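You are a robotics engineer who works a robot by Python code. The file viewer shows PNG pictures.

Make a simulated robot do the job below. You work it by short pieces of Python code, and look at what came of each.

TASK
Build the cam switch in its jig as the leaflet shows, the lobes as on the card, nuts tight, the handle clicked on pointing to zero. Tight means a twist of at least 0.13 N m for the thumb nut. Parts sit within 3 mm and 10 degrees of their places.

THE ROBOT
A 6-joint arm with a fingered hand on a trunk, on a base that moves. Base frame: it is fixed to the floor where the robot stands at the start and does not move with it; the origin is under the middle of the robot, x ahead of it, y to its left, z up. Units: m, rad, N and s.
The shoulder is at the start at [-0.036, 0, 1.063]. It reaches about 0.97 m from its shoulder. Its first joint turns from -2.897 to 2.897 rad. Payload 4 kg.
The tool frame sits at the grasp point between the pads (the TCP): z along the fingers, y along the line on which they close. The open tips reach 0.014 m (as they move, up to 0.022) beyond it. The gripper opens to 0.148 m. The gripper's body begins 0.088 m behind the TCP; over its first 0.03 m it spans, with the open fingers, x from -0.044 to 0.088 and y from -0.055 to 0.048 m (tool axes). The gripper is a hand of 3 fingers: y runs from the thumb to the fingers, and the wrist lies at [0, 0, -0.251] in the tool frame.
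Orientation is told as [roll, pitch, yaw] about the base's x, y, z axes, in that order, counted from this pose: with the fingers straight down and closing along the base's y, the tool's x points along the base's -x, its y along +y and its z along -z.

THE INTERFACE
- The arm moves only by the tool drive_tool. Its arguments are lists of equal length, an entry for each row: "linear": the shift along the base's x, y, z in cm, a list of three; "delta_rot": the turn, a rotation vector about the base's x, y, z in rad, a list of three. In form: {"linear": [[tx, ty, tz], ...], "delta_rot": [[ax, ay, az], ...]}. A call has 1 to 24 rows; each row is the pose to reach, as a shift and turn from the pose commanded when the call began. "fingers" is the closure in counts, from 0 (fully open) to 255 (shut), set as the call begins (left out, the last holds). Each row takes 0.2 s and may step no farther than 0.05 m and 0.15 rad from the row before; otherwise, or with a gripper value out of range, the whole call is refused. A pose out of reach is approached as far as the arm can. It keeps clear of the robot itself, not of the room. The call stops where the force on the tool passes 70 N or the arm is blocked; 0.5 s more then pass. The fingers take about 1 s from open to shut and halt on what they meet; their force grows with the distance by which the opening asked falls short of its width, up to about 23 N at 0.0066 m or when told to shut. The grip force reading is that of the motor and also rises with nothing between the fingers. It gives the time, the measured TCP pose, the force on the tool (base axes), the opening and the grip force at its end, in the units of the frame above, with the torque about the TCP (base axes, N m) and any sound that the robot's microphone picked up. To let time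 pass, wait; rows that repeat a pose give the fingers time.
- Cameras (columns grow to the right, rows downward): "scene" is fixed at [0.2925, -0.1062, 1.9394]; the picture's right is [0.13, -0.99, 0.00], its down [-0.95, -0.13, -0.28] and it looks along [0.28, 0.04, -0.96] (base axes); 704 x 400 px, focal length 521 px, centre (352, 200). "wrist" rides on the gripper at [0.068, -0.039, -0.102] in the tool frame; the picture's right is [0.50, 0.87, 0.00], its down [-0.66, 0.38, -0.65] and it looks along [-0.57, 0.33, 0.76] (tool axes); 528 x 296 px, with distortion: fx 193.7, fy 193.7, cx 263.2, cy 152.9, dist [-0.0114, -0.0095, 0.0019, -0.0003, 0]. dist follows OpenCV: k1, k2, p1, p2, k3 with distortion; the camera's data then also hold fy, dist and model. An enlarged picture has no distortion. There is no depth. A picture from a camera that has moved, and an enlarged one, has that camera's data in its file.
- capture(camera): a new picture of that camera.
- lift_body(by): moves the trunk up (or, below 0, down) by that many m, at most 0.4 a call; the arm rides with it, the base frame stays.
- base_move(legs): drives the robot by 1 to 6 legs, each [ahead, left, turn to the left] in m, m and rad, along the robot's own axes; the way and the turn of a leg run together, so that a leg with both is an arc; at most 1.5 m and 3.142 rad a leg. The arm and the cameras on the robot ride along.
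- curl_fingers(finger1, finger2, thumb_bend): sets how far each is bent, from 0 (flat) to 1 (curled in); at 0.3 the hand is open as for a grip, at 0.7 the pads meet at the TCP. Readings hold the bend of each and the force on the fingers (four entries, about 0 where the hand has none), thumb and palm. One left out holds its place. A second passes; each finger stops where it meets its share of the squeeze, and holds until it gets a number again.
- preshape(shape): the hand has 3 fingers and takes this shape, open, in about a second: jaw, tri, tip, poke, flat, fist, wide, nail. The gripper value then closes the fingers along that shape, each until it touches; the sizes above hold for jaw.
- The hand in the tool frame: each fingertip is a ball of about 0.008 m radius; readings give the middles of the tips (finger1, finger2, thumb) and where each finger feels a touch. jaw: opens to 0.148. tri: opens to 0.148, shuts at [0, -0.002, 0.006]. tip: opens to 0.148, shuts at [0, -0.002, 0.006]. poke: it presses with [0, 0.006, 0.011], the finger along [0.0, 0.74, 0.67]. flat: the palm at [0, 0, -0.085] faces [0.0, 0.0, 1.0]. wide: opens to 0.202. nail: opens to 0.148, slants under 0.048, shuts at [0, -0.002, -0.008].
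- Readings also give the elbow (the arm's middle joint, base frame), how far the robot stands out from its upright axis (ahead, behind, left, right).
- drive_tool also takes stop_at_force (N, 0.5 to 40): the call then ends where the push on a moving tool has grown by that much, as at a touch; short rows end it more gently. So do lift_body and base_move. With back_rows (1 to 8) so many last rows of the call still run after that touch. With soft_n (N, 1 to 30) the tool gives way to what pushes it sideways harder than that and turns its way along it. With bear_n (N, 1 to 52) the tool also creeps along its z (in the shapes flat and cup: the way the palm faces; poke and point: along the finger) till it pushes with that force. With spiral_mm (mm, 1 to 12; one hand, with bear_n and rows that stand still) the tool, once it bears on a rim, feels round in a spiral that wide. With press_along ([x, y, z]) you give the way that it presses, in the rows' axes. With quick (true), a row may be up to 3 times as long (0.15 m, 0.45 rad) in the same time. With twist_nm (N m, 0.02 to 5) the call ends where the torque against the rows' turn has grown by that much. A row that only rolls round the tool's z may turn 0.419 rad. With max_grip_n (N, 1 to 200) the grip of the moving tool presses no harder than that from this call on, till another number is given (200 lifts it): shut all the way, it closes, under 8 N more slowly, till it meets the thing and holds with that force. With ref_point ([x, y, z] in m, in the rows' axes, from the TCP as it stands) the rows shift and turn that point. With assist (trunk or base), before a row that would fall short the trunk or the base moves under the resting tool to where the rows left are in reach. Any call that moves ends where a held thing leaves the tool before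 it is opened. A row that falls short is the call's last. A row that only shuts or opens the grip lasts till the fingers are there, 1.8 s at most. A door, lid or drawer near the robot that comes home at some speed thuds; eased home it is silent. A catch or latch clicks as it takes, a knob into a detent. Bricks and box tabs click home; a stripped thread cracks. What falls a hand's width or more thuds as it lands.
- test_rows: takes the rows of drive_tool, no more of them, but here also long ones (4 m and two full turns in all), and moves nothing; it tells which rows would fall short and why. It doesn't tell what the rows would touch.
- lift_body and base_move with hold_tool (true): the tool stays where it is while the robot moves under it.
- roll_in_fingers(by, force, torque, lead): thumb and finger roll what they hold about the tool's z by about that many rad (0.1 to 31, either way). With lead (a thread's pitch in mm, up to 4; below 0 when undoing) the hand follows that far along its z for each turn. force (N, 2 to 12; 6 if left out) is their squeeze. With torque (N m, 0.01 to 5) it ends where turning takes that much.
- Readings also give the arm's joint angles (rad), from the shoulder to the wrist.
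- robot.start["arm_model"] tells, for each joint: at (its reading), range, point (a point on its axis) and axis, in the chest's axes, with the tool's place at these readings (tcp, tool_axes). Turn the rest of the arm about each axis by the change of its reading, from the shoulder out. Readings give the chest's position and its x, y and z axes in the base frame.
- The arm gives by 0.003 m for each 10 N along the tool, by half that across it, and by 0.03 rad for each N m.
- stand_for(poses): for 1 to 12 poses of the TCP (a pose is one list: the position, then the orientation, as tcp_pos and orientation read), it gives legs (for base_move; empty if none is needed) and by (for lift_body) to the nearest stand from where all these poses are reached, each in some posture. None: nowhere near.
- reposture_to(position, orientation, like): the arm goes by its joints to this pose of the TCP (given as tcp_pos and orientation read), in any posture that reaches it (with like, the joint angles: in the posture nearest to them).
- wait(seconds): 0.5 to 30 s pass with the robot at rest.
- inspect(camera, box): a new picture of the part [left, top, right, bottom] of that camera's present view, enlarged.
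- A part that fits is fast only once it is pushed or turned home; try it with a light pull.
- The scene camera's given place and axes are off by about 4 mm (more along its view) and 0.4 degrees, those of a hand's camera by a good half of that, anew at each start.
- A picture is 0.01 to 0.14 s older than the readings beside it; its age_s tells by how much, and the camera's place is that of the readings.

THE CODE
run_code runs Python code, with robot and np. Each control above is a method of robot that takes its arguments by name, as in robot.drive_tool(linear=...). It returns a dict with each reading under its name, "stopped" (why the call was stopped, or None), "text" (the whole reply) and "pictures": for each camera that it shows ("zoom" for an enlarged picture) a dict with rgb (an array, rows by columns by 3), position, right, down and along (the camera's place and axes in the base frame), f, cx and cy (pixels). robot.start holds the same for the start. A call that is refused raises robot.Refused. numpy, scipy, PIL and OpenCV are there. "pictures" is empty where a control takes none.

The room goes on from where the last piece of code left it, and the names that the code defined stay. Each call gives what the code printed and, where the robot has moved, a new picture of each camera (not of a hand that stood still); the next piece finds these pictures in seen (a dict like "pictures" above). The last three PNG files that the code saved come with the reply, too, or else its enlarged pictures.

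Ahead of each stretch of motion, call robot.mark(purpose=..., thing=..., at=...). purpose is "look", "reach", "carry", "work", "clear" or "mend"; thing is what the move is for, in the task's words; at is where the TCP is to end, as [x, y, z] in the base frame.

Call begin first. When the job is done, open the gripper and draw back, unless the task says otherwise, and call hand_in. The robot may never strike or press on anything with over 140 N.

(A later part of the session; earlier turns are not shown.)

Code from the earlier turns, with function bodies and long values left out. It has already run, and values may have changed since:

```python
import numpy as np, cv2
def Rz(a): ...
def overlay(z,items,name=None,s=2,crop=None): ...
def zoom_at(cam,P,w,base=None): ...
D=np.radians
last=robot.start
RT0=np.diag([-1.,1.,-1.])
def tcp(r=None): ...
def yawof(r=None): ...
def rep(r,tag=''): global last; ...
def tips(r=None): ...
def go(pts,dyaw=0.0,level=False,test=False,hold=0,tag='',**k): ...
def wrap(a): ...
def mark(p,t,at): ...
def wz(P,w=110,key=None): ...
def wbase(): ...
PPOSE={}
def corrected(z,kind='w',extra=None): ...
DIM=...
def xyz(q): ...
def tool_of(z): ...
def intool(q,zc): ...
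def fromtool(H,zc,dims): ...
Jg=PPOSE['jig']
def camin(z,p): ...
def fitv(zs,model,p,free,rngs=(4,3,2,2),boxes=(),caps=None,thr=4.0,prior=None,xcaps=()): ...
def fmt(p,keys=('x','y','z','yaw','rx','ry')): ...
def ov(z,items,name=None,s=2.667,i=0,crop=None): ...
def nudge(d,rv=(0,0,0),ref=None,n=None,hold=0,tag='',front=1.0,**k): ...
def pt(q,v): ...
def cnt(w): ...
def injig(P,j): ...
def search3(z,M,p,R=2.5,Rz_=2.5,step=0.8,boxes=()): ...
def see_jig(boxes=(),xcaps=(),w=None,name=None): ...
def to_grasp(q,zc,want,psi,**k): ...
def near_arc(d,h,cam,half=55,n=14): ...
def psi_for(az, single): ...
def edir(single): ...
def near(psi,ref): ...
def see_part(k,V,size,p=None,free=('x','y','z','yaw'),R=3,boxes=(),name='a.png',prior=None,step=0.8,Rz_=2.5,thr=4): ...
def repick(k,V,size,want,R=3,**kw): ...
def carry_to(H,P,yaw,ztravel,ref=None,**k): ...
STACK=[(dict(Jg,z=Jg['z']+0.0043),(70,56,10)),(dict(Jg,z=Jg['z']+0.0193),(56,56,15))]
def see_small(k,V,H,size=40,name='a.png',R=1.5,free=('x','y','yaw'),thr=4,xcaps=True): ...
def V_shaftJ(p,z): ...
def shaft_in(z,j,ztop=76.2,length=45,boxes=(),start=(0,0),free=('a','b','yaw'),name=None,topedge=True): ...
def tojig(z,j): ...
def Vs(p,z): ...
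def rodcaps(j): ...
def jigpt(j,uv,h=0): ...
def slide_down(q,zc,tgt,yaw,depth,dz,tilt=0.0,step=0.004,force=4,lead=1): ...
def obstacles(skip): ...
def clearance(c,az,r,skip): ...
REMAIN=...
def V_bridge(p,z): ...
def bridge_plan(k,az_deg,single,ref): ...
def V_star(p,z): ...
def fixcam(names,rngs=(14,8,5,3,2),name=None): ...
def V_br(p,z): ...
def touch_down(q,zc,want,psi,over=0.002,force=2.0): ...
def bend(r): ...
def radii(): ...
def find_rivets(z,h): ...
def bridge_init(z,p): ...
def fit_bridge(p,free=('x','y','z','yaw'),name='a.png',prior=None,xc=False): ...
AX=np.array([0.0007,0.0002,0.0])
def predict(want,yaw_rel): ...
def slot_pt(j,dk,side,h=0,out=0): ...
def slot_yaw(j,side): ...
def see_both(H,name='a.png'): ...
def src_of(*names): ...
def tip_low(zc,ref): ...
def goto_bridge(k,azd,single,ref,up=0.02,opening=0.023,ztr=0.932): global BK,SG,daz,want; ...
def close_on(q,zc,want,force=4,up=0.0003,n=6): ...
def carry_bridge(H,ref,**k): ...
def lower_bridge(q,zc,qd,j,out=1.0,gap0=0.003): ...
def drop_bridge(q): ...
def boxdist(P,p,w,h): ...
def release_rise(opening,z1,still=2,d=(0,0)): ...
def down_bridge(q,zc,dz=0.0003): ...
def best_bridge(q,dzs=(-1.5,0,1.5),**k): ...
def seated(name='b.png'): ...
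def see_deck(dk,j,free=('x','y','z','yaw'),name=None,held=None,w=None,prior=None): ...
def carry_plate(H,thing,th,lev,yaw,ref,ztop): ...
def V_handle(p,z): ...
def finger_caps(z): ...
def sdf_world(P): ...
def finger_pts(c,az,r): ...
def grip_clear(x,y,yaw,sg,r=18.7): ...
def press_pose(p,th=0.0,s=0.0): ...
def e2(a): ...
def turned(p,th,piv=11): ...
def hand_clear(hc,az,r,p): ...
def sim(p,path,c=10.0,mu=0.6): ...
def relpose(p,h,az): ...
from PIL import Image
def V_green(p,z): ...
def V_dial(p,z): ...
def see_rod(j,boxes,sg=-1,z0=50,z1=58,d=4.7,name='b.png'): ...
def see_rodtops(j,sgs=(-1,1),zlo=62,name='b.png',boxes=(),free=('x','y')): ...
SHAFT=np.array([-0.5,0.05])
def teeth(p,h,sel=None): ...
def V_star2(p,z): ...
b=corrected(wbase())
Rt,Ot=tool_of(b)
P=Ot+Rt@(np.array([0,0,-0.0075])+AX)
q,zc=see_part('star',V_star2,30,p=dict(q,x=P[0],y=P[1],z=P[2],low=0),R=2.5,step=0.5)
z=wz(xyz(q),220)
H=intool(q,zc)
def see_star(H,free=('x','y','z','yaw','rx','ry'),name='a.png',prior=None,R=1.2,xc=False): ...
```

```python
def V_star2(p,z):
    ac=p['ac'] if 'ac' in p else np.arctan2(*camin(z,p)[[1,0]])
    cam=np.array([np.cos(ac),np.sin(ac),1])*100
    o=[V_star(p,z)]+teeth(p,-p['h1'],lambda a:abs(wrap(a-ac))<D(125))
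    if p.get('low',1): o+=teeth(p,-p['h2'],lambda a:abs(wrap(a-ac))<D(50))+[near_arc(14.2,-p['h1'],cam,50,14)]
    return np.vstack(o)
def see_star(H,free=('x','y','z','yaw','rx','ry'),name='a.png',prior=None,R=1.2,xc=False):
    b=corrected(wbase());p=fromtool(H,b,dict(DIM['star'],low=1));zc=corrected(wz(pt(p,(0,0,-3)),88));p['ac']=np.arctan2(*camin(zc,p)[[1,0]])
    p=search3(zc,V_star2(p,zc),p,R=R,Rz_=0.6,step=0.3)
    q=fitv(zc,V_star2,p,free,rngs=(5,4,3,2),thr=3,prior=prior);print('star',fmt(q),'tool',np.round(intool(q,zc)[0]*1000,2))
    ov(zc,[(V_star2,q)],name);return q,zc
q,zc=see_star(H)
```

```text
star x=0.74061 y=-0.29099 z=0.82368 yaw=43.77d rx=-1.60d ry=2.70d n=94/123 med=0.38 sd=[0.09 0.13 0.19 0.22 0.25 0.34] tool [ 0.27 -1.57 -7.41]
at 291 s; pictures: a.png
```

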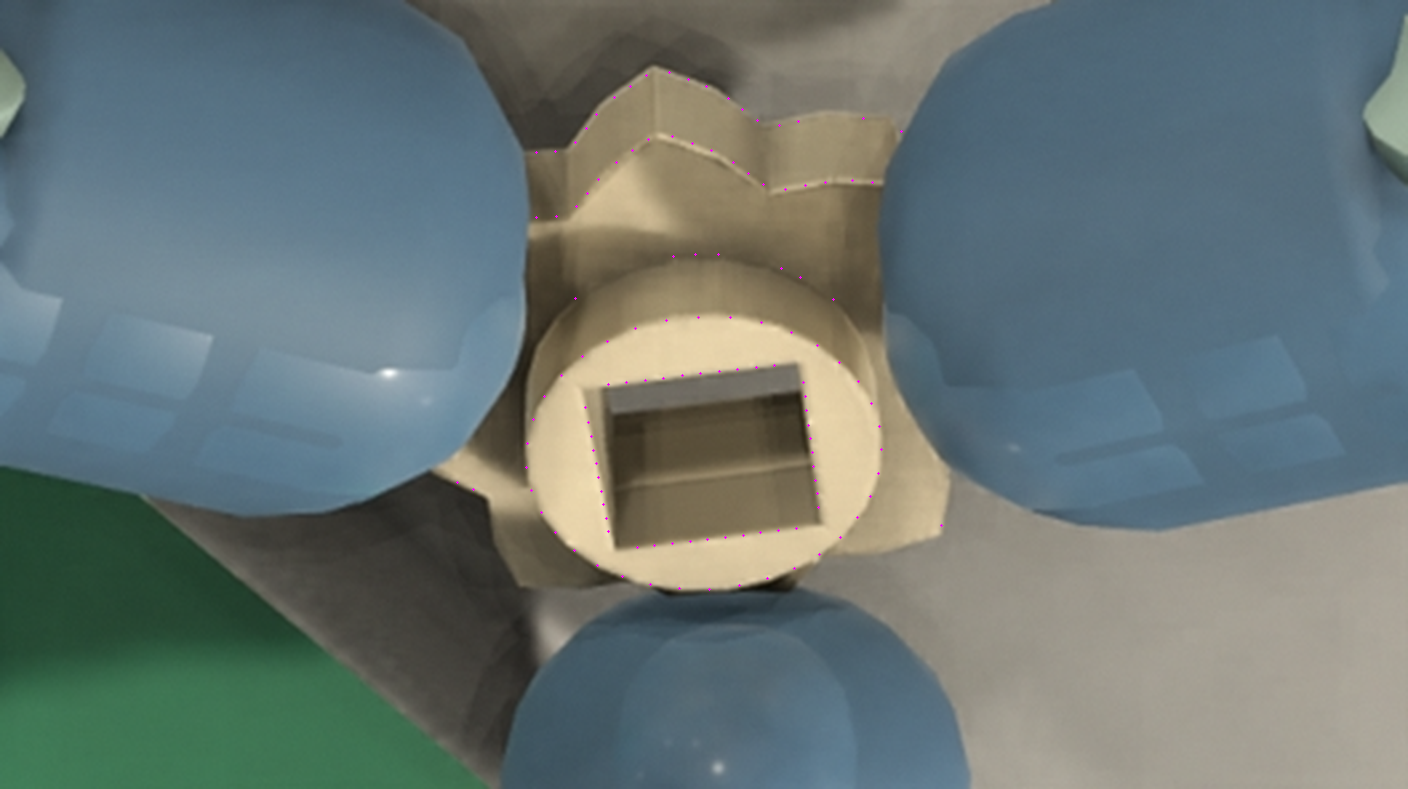

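```python
H=intool(q,zc)
c=jigpt(Jg,SHAFT,98)
carry_to(H,c,Jg['yaw']+np.pi,0.924,ref=D(-54),v=0.035,max_grip_n=5);print(tips(),radii())
q,zc=see_star(H)
j,zJ=see_jig(STACK,rodcaps(Jg),name='b.png');print(injig(pt(q,(0,0,-8.5)),j),np.degrees(wrap(q['yaw']-j['yaw']-np.pi)))
```

```text
to [ 0.545 -0.146  0.915] -53.258361953650166
 t=293.6 stop: None | tcp [0.5456, -0.1446, 0.9161] ori(deg) [ -0.06   0.34 -52.88] F [1.8, 1.1, -0.4] M [0.03, 0.01, 0.03] | w 0.019 gf 3.3 ff [2.0, 1.5, 0.0, 0.0, 2.1, 0.1] J7 -0.606
   > touch: [[0.009, 0.006, -0.0012], [-0.0112, 0.0061, -0.0008], [-0.0002, -0.0125, -0.0003]]
   > joints allow a turn about the tool's z of: [3.491, -2.269]
[[ 14.2   7.1  -8.1]
 [-15.9   7.6  -8.2]
 [ -0.3 -18.7  -9.4]] [15.8 17.6 18.7]
star x=0.54428 y=-0.14569 z=0.92219 yaw=75.17d rx=-2.02d ry=2.08d n=87/119 med=0.34 sd=[0.13 0.06 0.18 0.25 0.31 0.25] tool [ 0.38 -1.4  -7.2 ]
jig x=0.54269 y=-0.14521 z=0.82602 yaw=-106.78d n=198/201 med=0.11 sd=[0.02 0.03 0.08 0.03]
[ 0.37  1.45 87.68] 1.9500839155722087
at 294 s; pictures: scene, wrist, a.png, b.png
```

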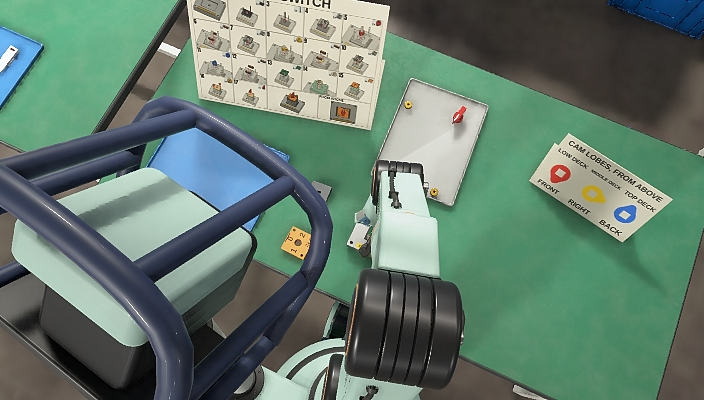

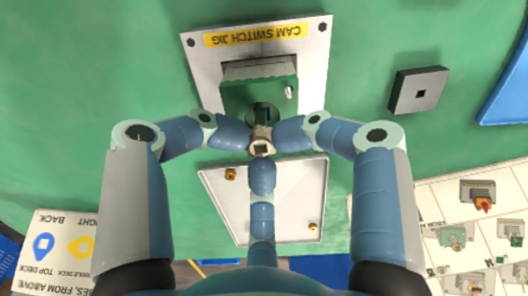

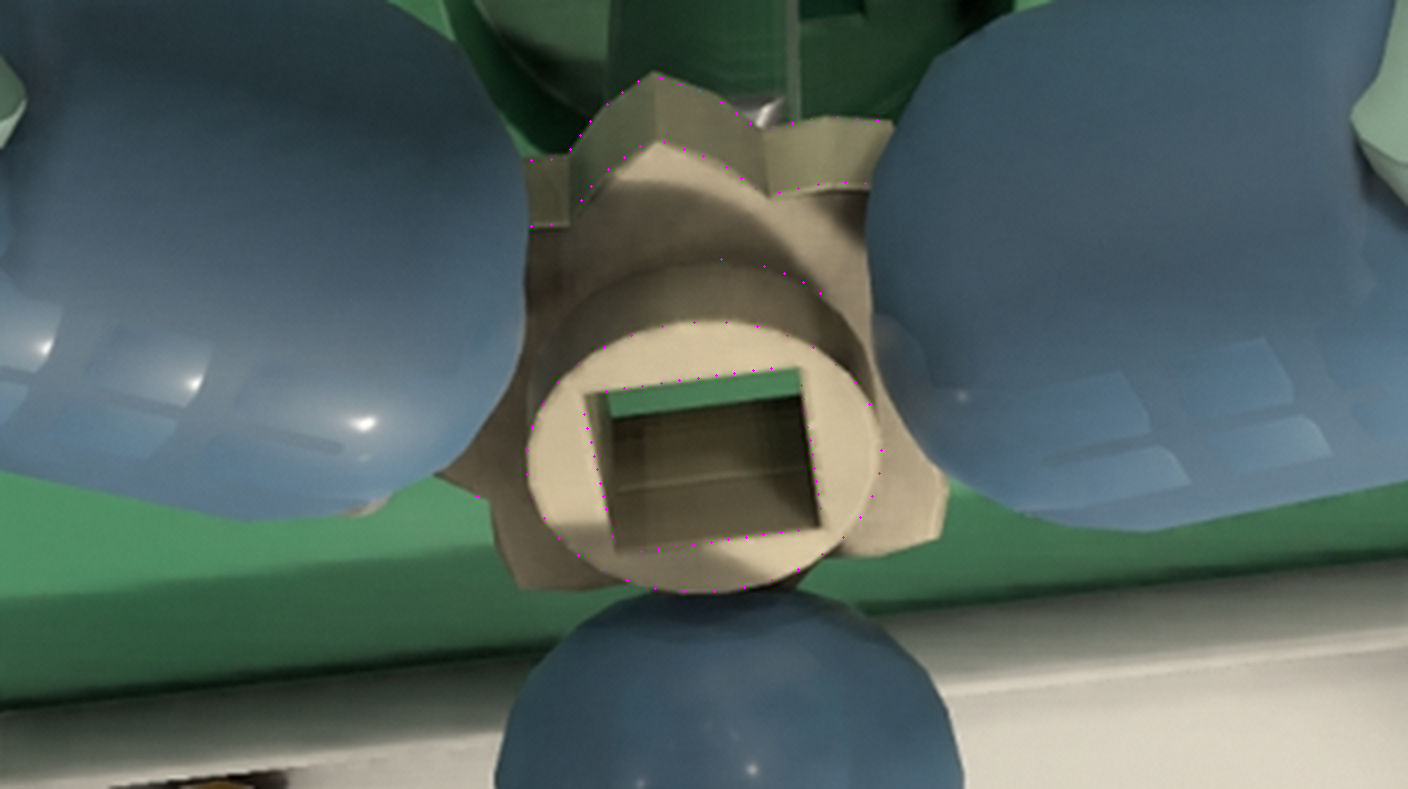

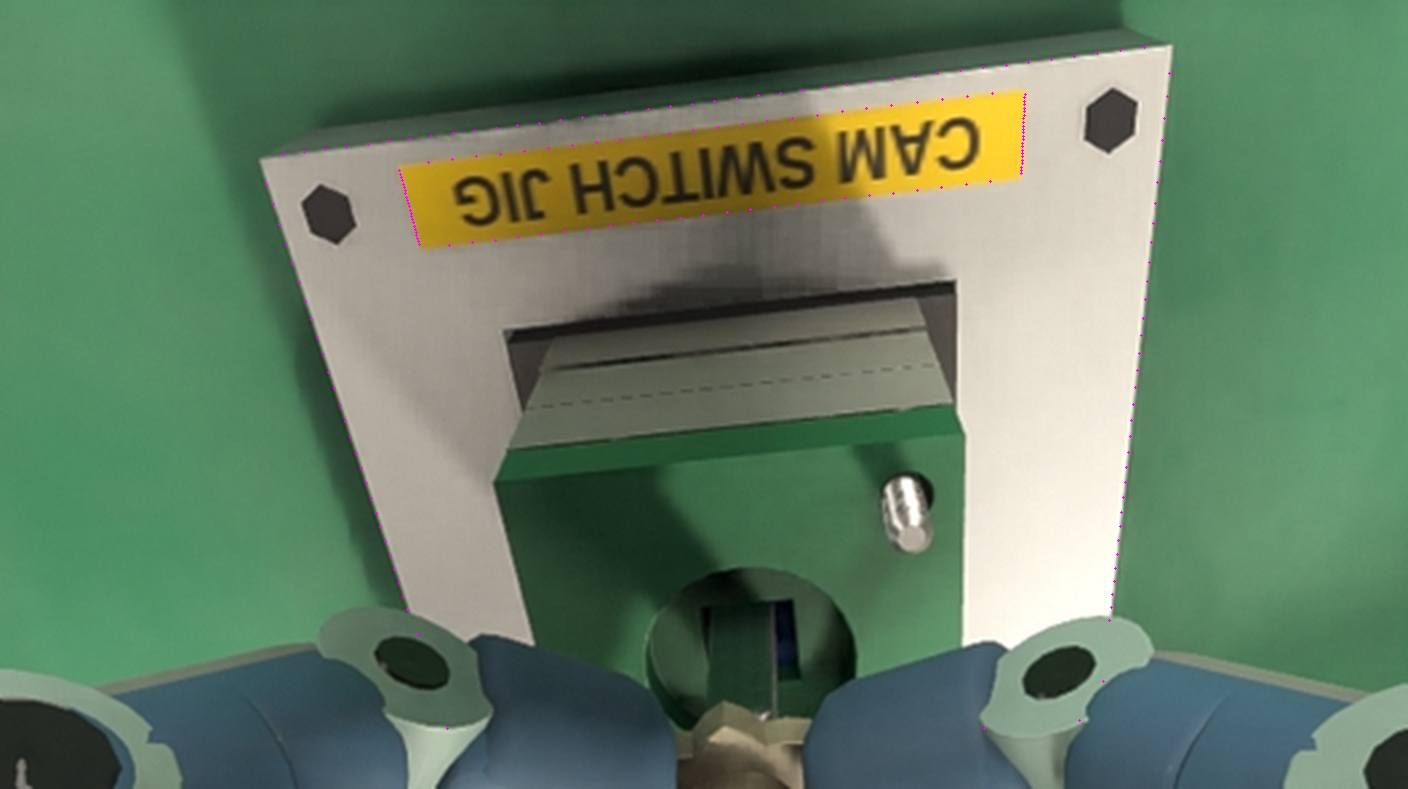

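```python
zs=corrected(wz(jigpt(j,[0,0],68),88));ps=shaft_in(zs,j,ztop=79,length=22,start=SHAFT,name='b.png',boxes=[(q,(24,24,8.5))],topedge=False)
H=intool(q,zc)
slide_down(q,zc,jigpt(j,SHAFT),j['yaw']+np.pi-D(0.2),8.5,-0.017,tilt=0.9,step=0.0022,force=3,lead=3);print(tips(),radii())
q,zc=see_star(H)
j,zJ=see_jig(STACK,rodcaps(Jg));print(injig(pt(q,(0,0,-8.5)),j),np.degrees(wrap(q['yaw']-j['yaw']-np.pi)))
```

```text
shaft a=-0.92 b=-6.73 t=-4.11 n=42/45 med=0.21 sd=[0.04 0.35 0.28]
side mm [-1.1   1.14  0.08] deg [ 1.82 -1.87 -2.15]
 t=296.1 stop: None | tcp [0.5426, -0.1449, 0.8992] ori(deg) [  2.58   0.34 -55.29] F [0.5, -0.5, 0.3] M [0.01, 0.02, -0.02] | w 0.019 gf 4.1 ff [2.4, 2.0, 0.1, 0.0, 2.6, 0.0] J7 -0.637
   > touch: [[0.0087, 0.0048, -0.0005], [-0.0121, 0.0061, -0.0011], [0.0002, -0.0136, -0.0005]]
   > joints allow a turn about the tool's z of: [3.665, -2.269]
[[ 13.4   7.3  -7.3]
 [-15.6   7.7  -8.2]
 [ -0.3 -18.7  -9.4]] [15.3 17.4 18.7]
star x=0.54308 y=-0.14720 z=0.90535 yaw=71.24d rx=-0.34d ry=0.10d n=85/119 med=0.31 sd=[0.15 0.07 0.19 0.25 0.39 0.27] tool [-0.3  -1.3  -6.63]
jig x=0.54315 y=-0.14657 z=0.82588 yaw=-106.85d n=189/198 med=0.10 sd=[0.03 0.03 0.08 0.03]
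[ 0.68  0.12 70.98] -1.9123334208981153
at 296 s; pictures: scene, wrist, b.png, a.png
```

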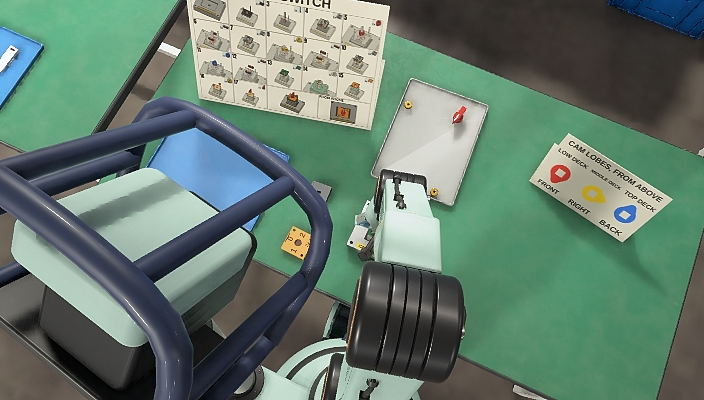

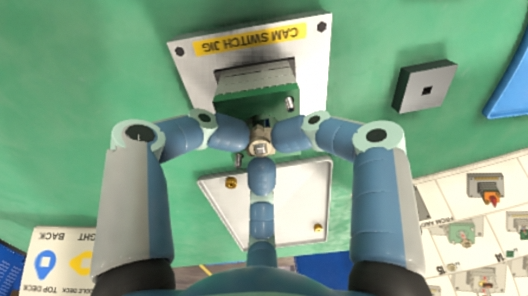

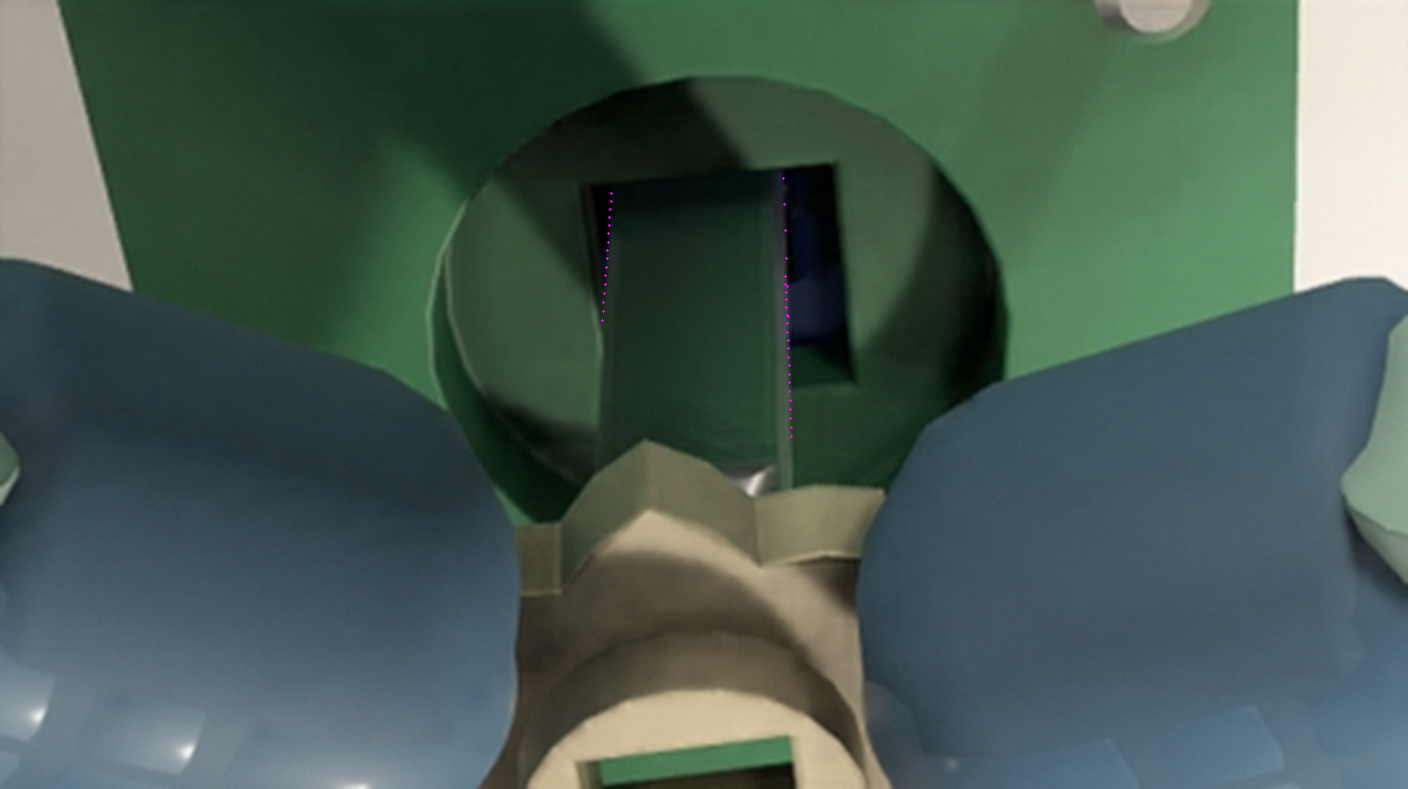

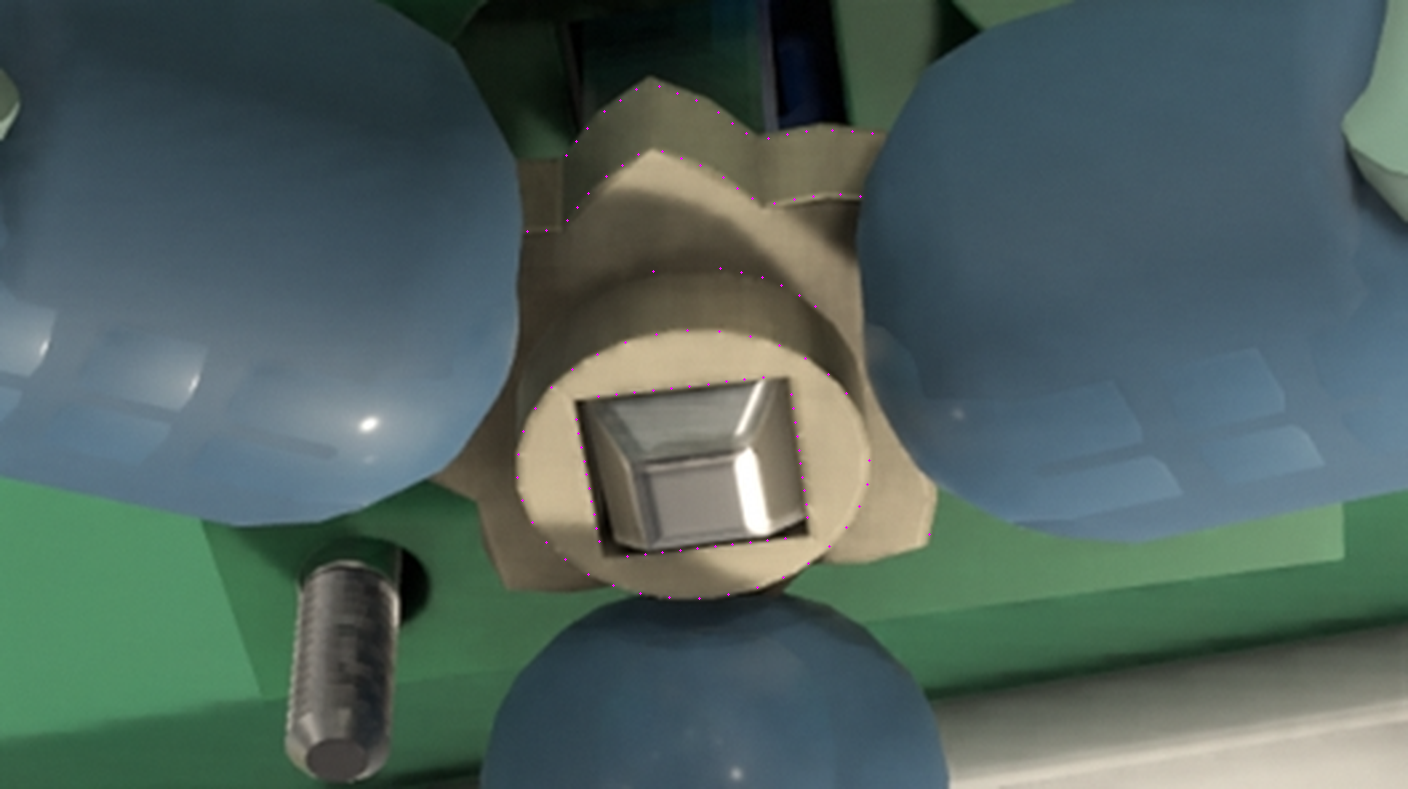

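```python
H=intool(q,zc)
slide_down(q,zc,jigpt(j,[-0.4,0.5]),q['yaw']+D(0.8),8.5,-0.0085,tilt=0,step=0.0022,force=3,lead=1);print(tips(),radii())
if last['stopped'] is None:
    mark('clear','star wheel',tcp()+[0,0,0.05])
    rep(robot.drive_tool(linear=[[0,0,0],[0,0,0.05],[0,0,0.1]],delta_rot=[[0,0,0]]*3,fingers=cnt(0.030)),'open');print(tips(),radii())
z=corrected(wz(jigpt(j,[0,0],62),110));overlay(z,[],'a.png',s=2)
```

```text
side mm [ 0.66  0.93 -0.  ] deg [ 0.  -0.   0.8]
 t=297.7 stop: None | tcp [0.5447, -0.1436, 0.89] ori(deg) [  2.52   0.4  -54.37] F [-0.9, 0.1, 1.0] M [0.0, -0.03, -0.02] | w 0.019 gf 4.3 ff [2.8, 1.9, 0.0, 0.0, 3.1, 0.0] J7 -0.649
   > touch: [[0.0088, 0.0044, -0.001], [-0.0121, 0.0062, -0.0015], [-0.0001, -0.013, -0.0015]]
   > joints allow a turn about the tool's z of: [3.665, -2.269]
[[ 13.4   7.3  -7.3]
 [-15.6   7.7  -8.2]
 [  0.4 -18.9  -9.3]] [15.3 17.4 18.9]
open t=299.3 stop: None | tcp [0.5441, -0.1446, 0.8918] ori(deg) [  2.64   0.34 -54.43] F [-0.2, -1.0, 0.5] M [-0.03, 0.02, 0.0] | w 0.0302 gf 0.0 ff [0.0, 0.1, 0.0, 0.0, 0.0, 0.0] J7 -0.649
   > joints allow a turn about the tool's z of: [3.665, -2.269]
[[ 20.3  11.6  -8.2]
 [-19.5  10.7  -7.5]
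 [ -0.3 -23.9  -8. ]] [23.4 22.2 23.9]
at 299 s; pictures: scene, wrist, a.png
```

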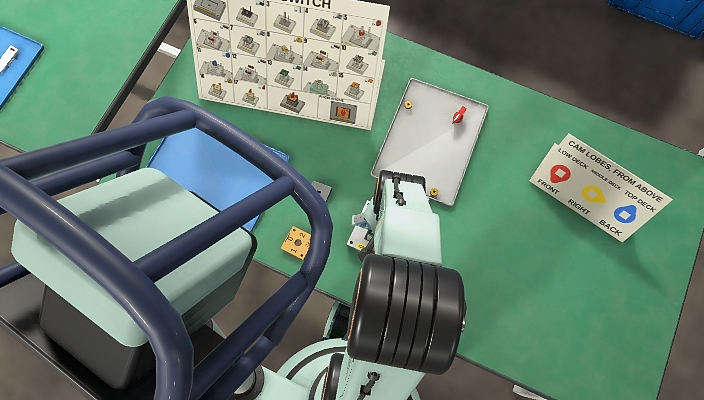

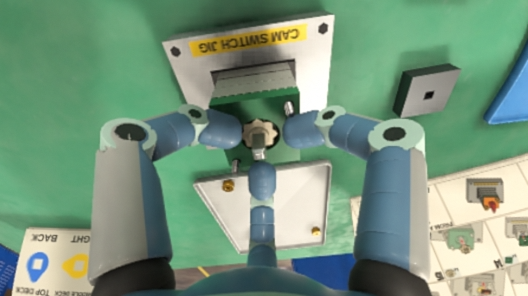

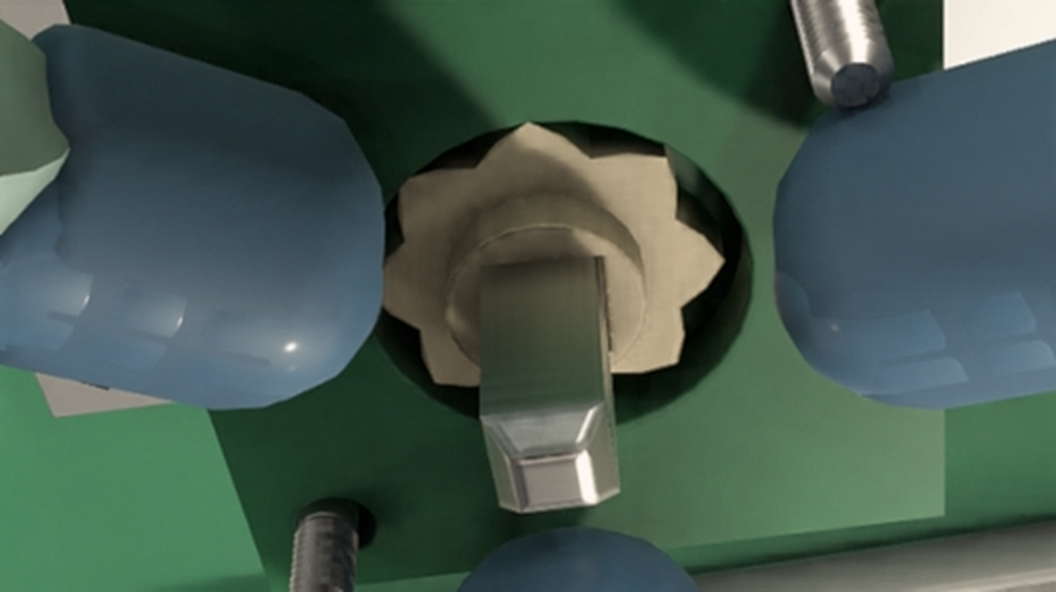

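```python
j,zJ=see_jig(STACK,rodcaps(Jg))
c=jigpt(j,[0,0.2],62.8);p=dict(DIM['star'],x=c[0],y=c[1],z=c[2],yaw=j['yaw']+np.pi,rx=0,ry=0,low=0)
p['ac']=np.arctan2(*camin(z,p)[[1,0]]);p=search3(z,V_star2(p,z),p,R=1.5,Rz_=1.5,step=0.3)
sh=[(xyz(j)+[0,0,0.066],xyz(j)+[0,0,0.079],0.0052)]
q=fitv(z,V_star2,p,('x','y','z','yaw'),rngs=(5,4,3,2),xcaps=sh);print(fmt(q),injig(xyz(q),j),np.degrees(wrap(q['yaw']-j['yaw']-np.pi)));ov(z,[(V_star2,q)],'a.png')
zs=zoom_at('scene',xyz(PPOSE['dial']),70);Image.fromarray(zs['rgb']).resize((1408,800),Image.LANCZOS).save('b.png')
zw=wz(xyz(PPOSE['dial']),130);Image.fromarray(zw['rgb']).resize((1408,790),Image.LANCZOS).save('c.png')
```

```text
jig x=0.54286 y=-0.14483 z=0.82618 yaw=-106.83d n=184/187 med=0.12 sd=[0.03 0.03 0.08 0.03]
x=0.54271 y=-0.14464 z=0.88941 yaw=70.03d rx=0.00d ry=0.00d n=79/91 med=0.18 sd=[0.1  0.04 0.16 0.13] [-0.14 -0.2  63.23] -3.1449685481989125
at 299 s; pictures: a.png, b.png, c.png
```

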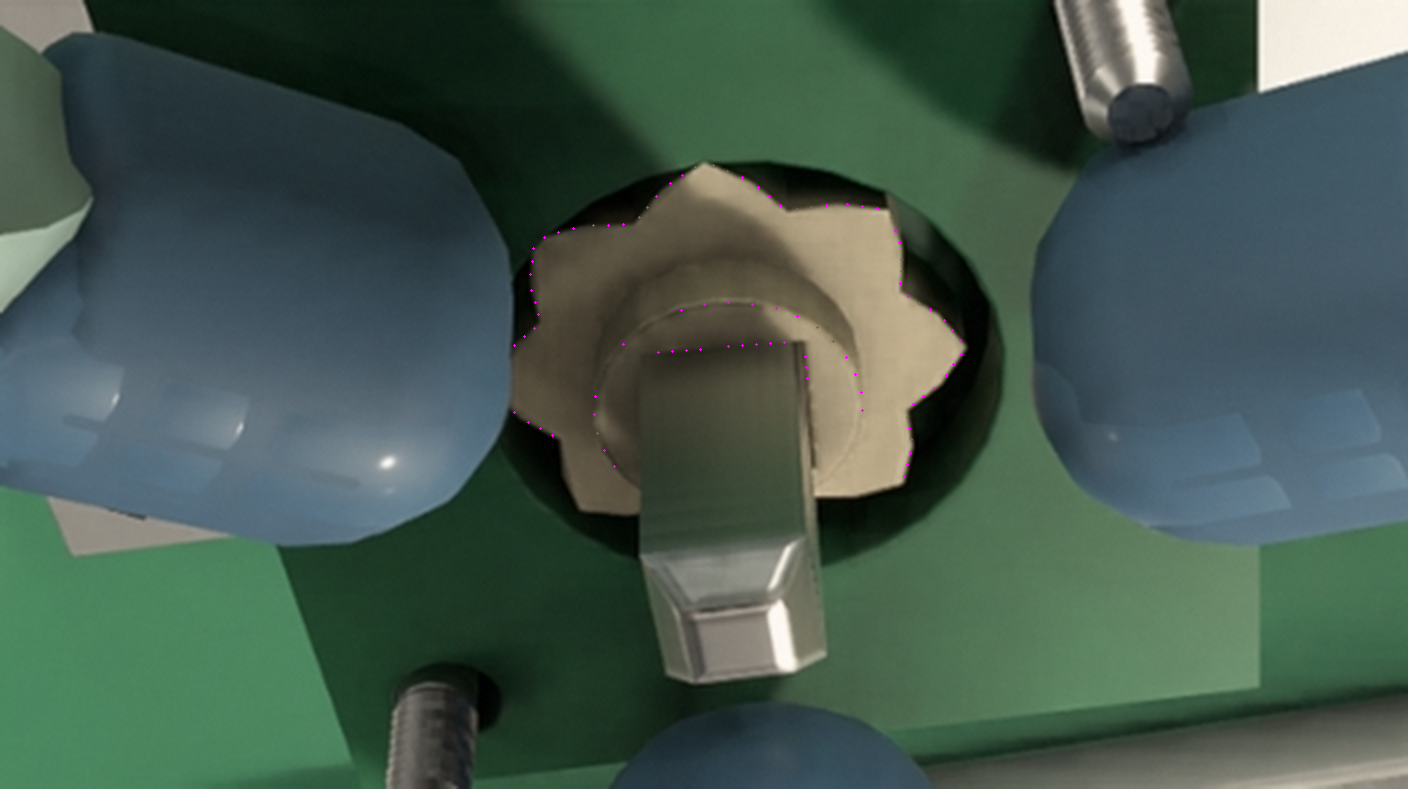

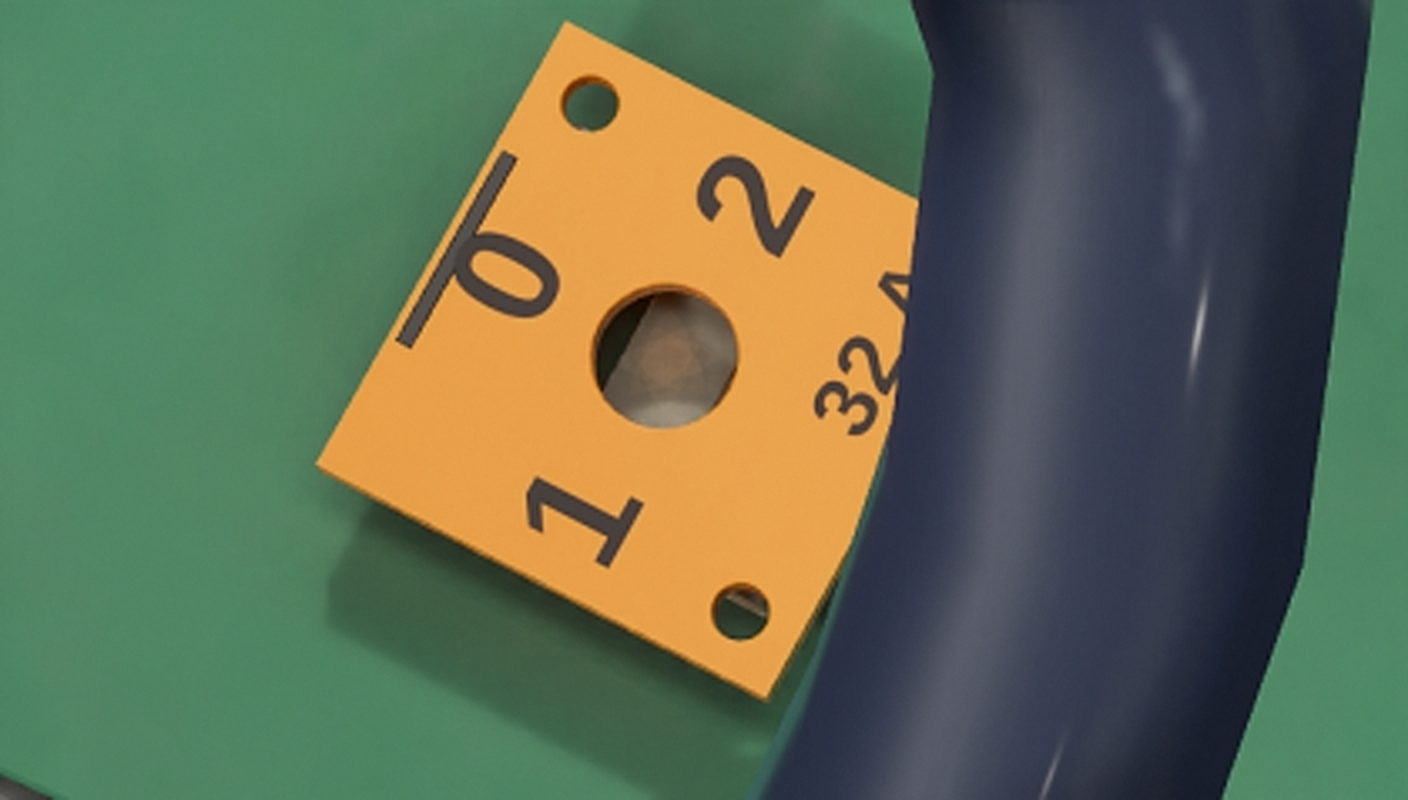

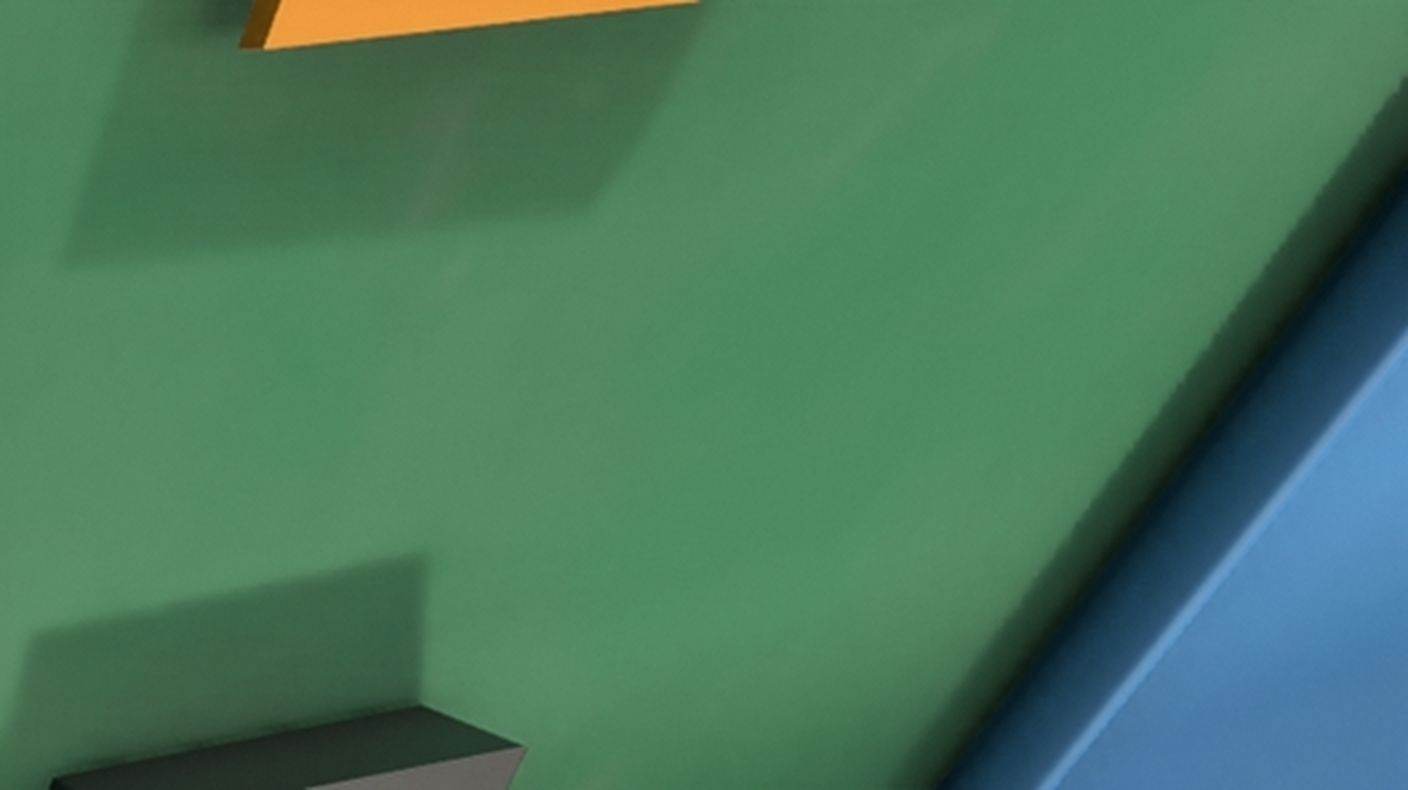

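```python
REMAIN=[k for k in REMAIN if k!='star']
rep(robot.drive_tool(linear=[[0,0,z] for z in (0.6,1.8,3.2,4.2)],delta_rot=[[0,0,0]]*4),'rise')
SG='f2';want=-edir(SG)*0.0045+[0,0,0.0053]
psi=near(psi_for(PPOSE['dial']['yaw'],SG),D(-45));T=xyz(PPOSE['dial'])-Rz(psi)@RT0@(want+AX);print(T,np.degrees(psi))
mark('reach','dial',T)
rep(robot.preshape(shape='tip'),'tip');print(tips(),radii())
p0=tcp()
go([[p0[0]-0.01,p0[1]+0.06,0.935],[T[0],T[1]-0.01,0.90],T+[0,0,0.03]],dyaw=psi-yawof(),level=True,fingers=cnt(0.076),rad=0.04,yspan=(0.1,0.85),v=0.035)
q,zc=see_part('dial',V_dial,80,R=4);print(tips(),radii())
```

```text
rise t=300.5 stop: None | tcp [0.5435, -0.1452, 0.9344] ori(deg) [  2.64   0.34 -54.43] F [-0.1, 0.0, -0.1] M [0.0, -0.01, 0.02] | w 0.0302 gf 0.0 ff [0.0, 0.0, 0.0, 0.0, 0.1, 0.1] J7 -0.651
   > joints allow a turn about the tool's z of: [3.665, -2.269]
[0.5057 0.0355 0.8161] -49.48094196853308
tip t=301.4 stop: None | tcp [0.5434, -0.1453, 0.934] ori(deg) [  2.64   0.34 -54.43] F [0.4, 0.1, 0.2] M [0.02, -0.01, 0.0] | w 0.1431 gf 0.0 ff [0.0, 0.0, 0.1, 0.0, 0.0, 0.0] J7 -0.651
[[ 70.6  40.2   6.9]
 [-70.   40.3   6.9]
 [  0.1 -77.9   7.5]] [81.2 80.8 77.9]
 t=303.9 stop: None | tcp [0.5071, 0.0376, 0.8462] ori(deg) [  0.     0.46 -49.39] F [-0.6, 0.1, 0.4] M [0.05, -0.02, -0.01] | w 0.0752 gf 0.1 ff [0.1, 0.1, 0.0, 0.0, 0.1, 0.0] J7 0.138
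   > joints allow a turn about the tool's z of: [2.793, -3.142]
dial x=0.50083 y=0.03740 z=0.81285 yaw=-19.52d n=190/191 med=0.09 sd=[0.03 0.02 0.06 0.04] | d [-0.33 -0.28  2.01] tool [ 4.12 -3.39 33.26]
[[ 38.6  23.    6.4]
 [-39.9  23.4   6.1]
 [  0.6 -45.8   5.6]] [44.9 46.3 45.8]
at 304 s; pictures: scene, wrist, a.png
```

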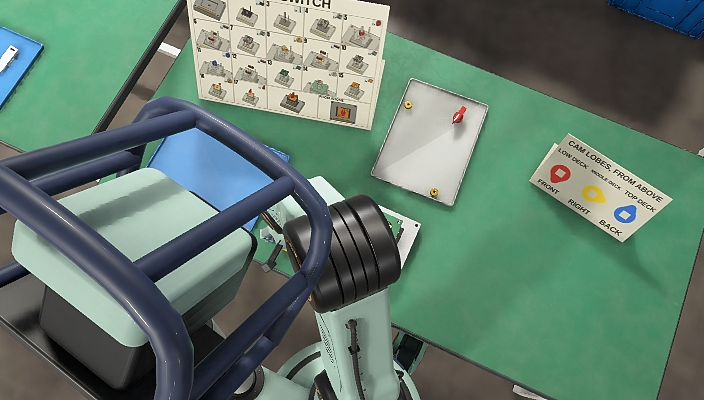

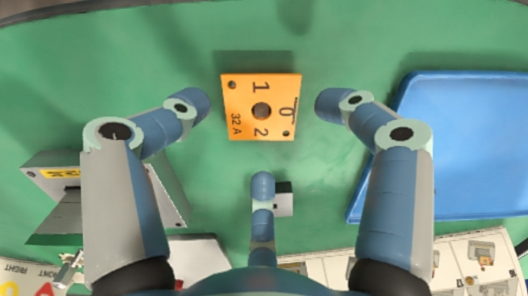

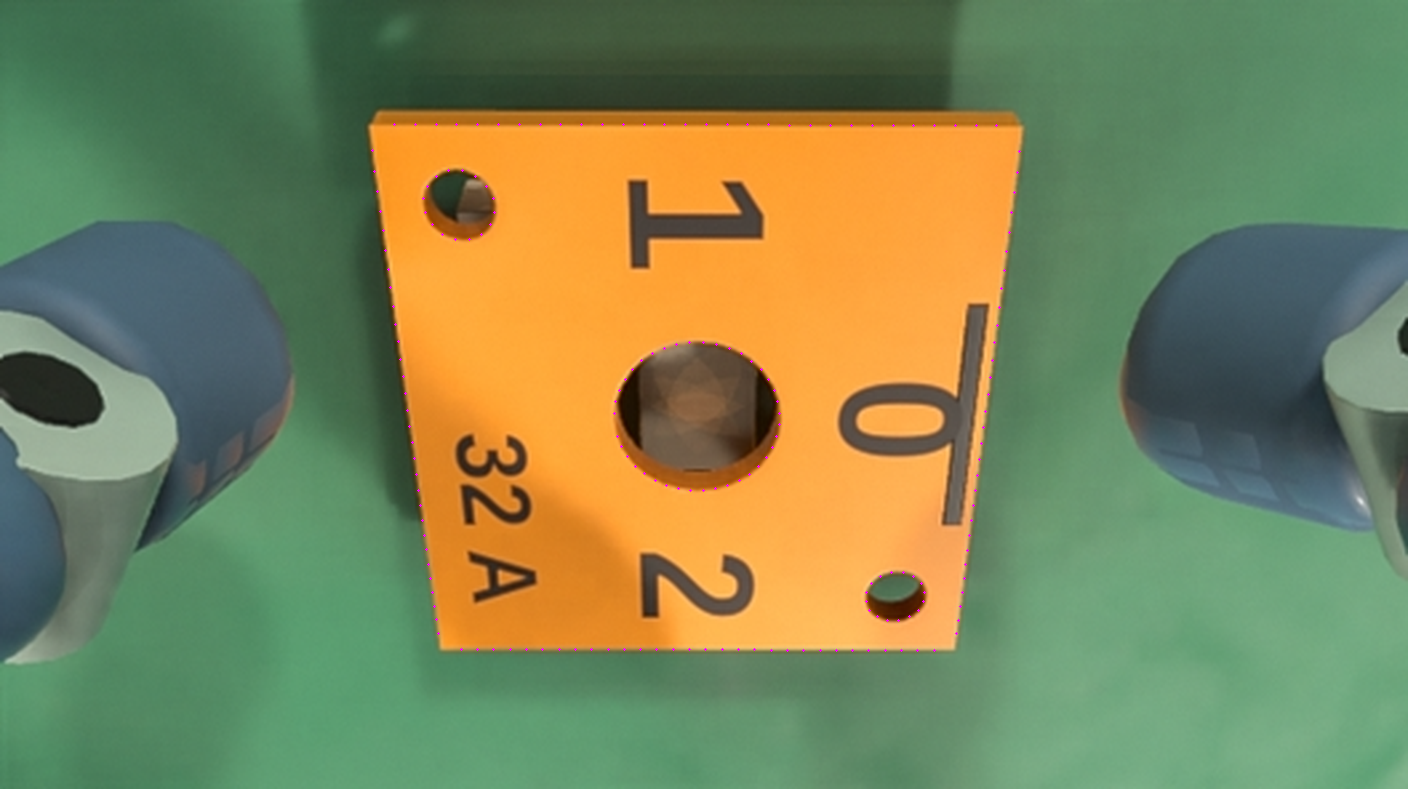

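```python
PPOSE['dial']={k:v for k,v in q.items() if k[0]!='_'}
want=-edir(SG)*0.005+[0,0,0.0054]
to_grasp(q,zc,want,near(psi_for(q['yaw'],SG),yawof()),n=6,front=0.4,stop_at_force=3)
q,zc=repick('dial',V_dial,80,want);print((want+AX)*1000,tips(),radii())
```

```text
nudge mm [ -0.41  -1.22 -27.83] deg [-0.3  -0.3   0.03]
 t=305.5 stop: None | tcp [0.5069, 0.0349, 0.8176] ori(deg) [ -0.06  -0.29 -49.5 ] F [-0.7, -0.1, 0.0] M [-0.03, 0.0, 0.02] | w 0.0752 gf 0.0 ff [0.1, 0.0, 0.0, 0.0, 0.0, 0.0] J7 0.25
   > joints allow a turn about the tool's z of: [2.793, -3.142]
dial x=0.50063 y=0.03886 z=0.81284 yaw=-19.46d n=191/192 med=0.14 sd=[0.04 0.02 0.05 0.05] | d [-1.34  1.11  0.21] tool [ 6.74 -2.6   5.18]
[ 5.0301 -2.3     5.4   ] [[ 38.6  23.    6.4]
 [-40.   22.5   6. ]
 [  0.6 -45.8   5.6]] [44.9 45.9 45.8]
at 306 s; pictures: scene, wrist, a.png
```

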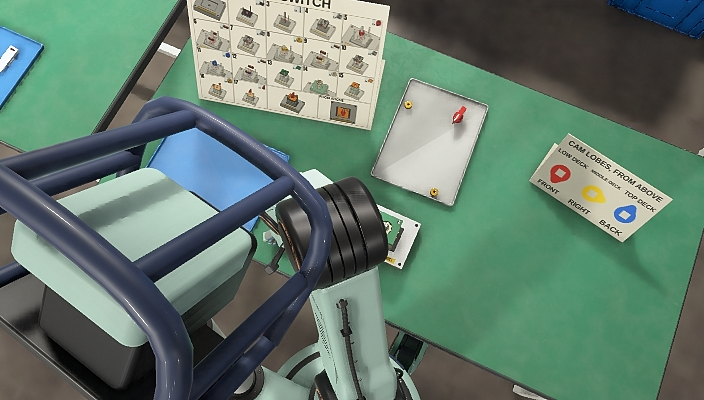

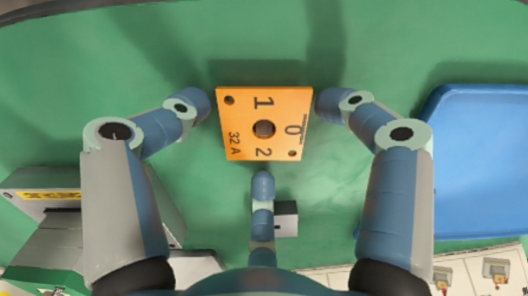

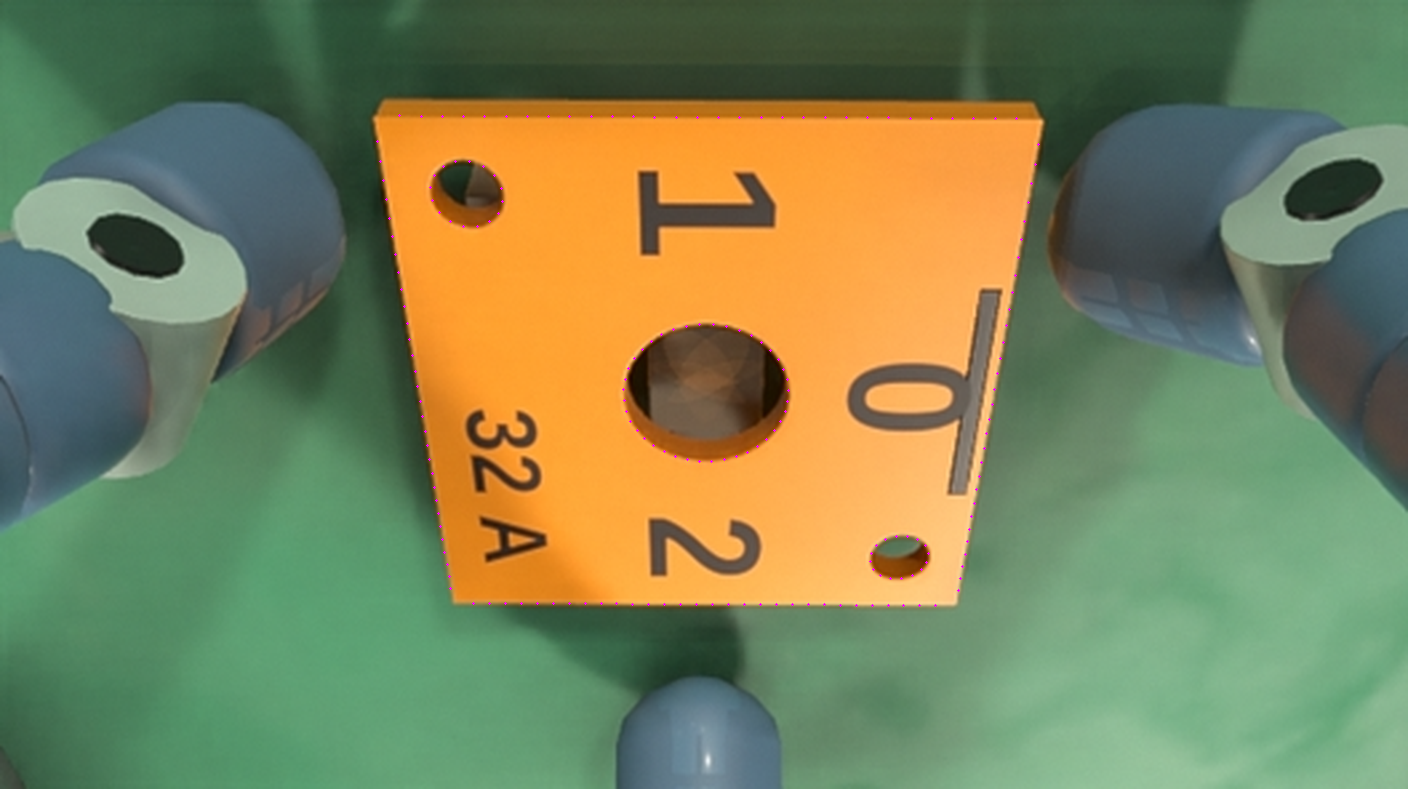

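```python
want2=-edir(SG)*0.006+[0,0,0.0052]
H=close_on(q,zc,want2,force=8,up=0.0,n=5)
q,zc=repick('dial',V_dial,80,H[0]-AX,free=('x','y','z','yaw','rx','ry'))
```

```text
shift [-0.3999  0.7719  0.    ]
grip t=307.4 stop: None | tcp [0.5054, 0.0362, 0.8163] ori(deg) [  0.    -0.29 -49.5 ] F [-0.4, 0.2, -0.9] M [0.0, 0.03, 0.01] | w 0.0533 gf 8.2 ff [4.5, 1.8, 0.1, 0.0, 4.3, 0.1] J7 0.253
   > mean force: [-0.21, 0.11, -0.06]
   > touch: [[0.0285, 0.0163, 0.0057], [-0.0142, 0.007, 0.0036], [0.0027, -0.0344, 0.005]]
   > joints allow a turn about the tool's z of: [2.793, -3.142]
[[ 28.9  18.6   5.2]
 [-18.1  10.8   3.5]
 [  0.  -36.9   4.9]] [34.3 21.1 36.9]
dial x=0.49712 y=0.03967 z=0.81233 yaw=-19.27d rx=1.17d ry=0.03d n=60/75 med=0.23 sd=[0.11 0.05 0.15 0.09 0.23 0.19] | d [-3.65  1.09 -0.75] tool [ 9.1  -4.87  5.92]
at 307 s; pictures: scene, wrist, a.png
```

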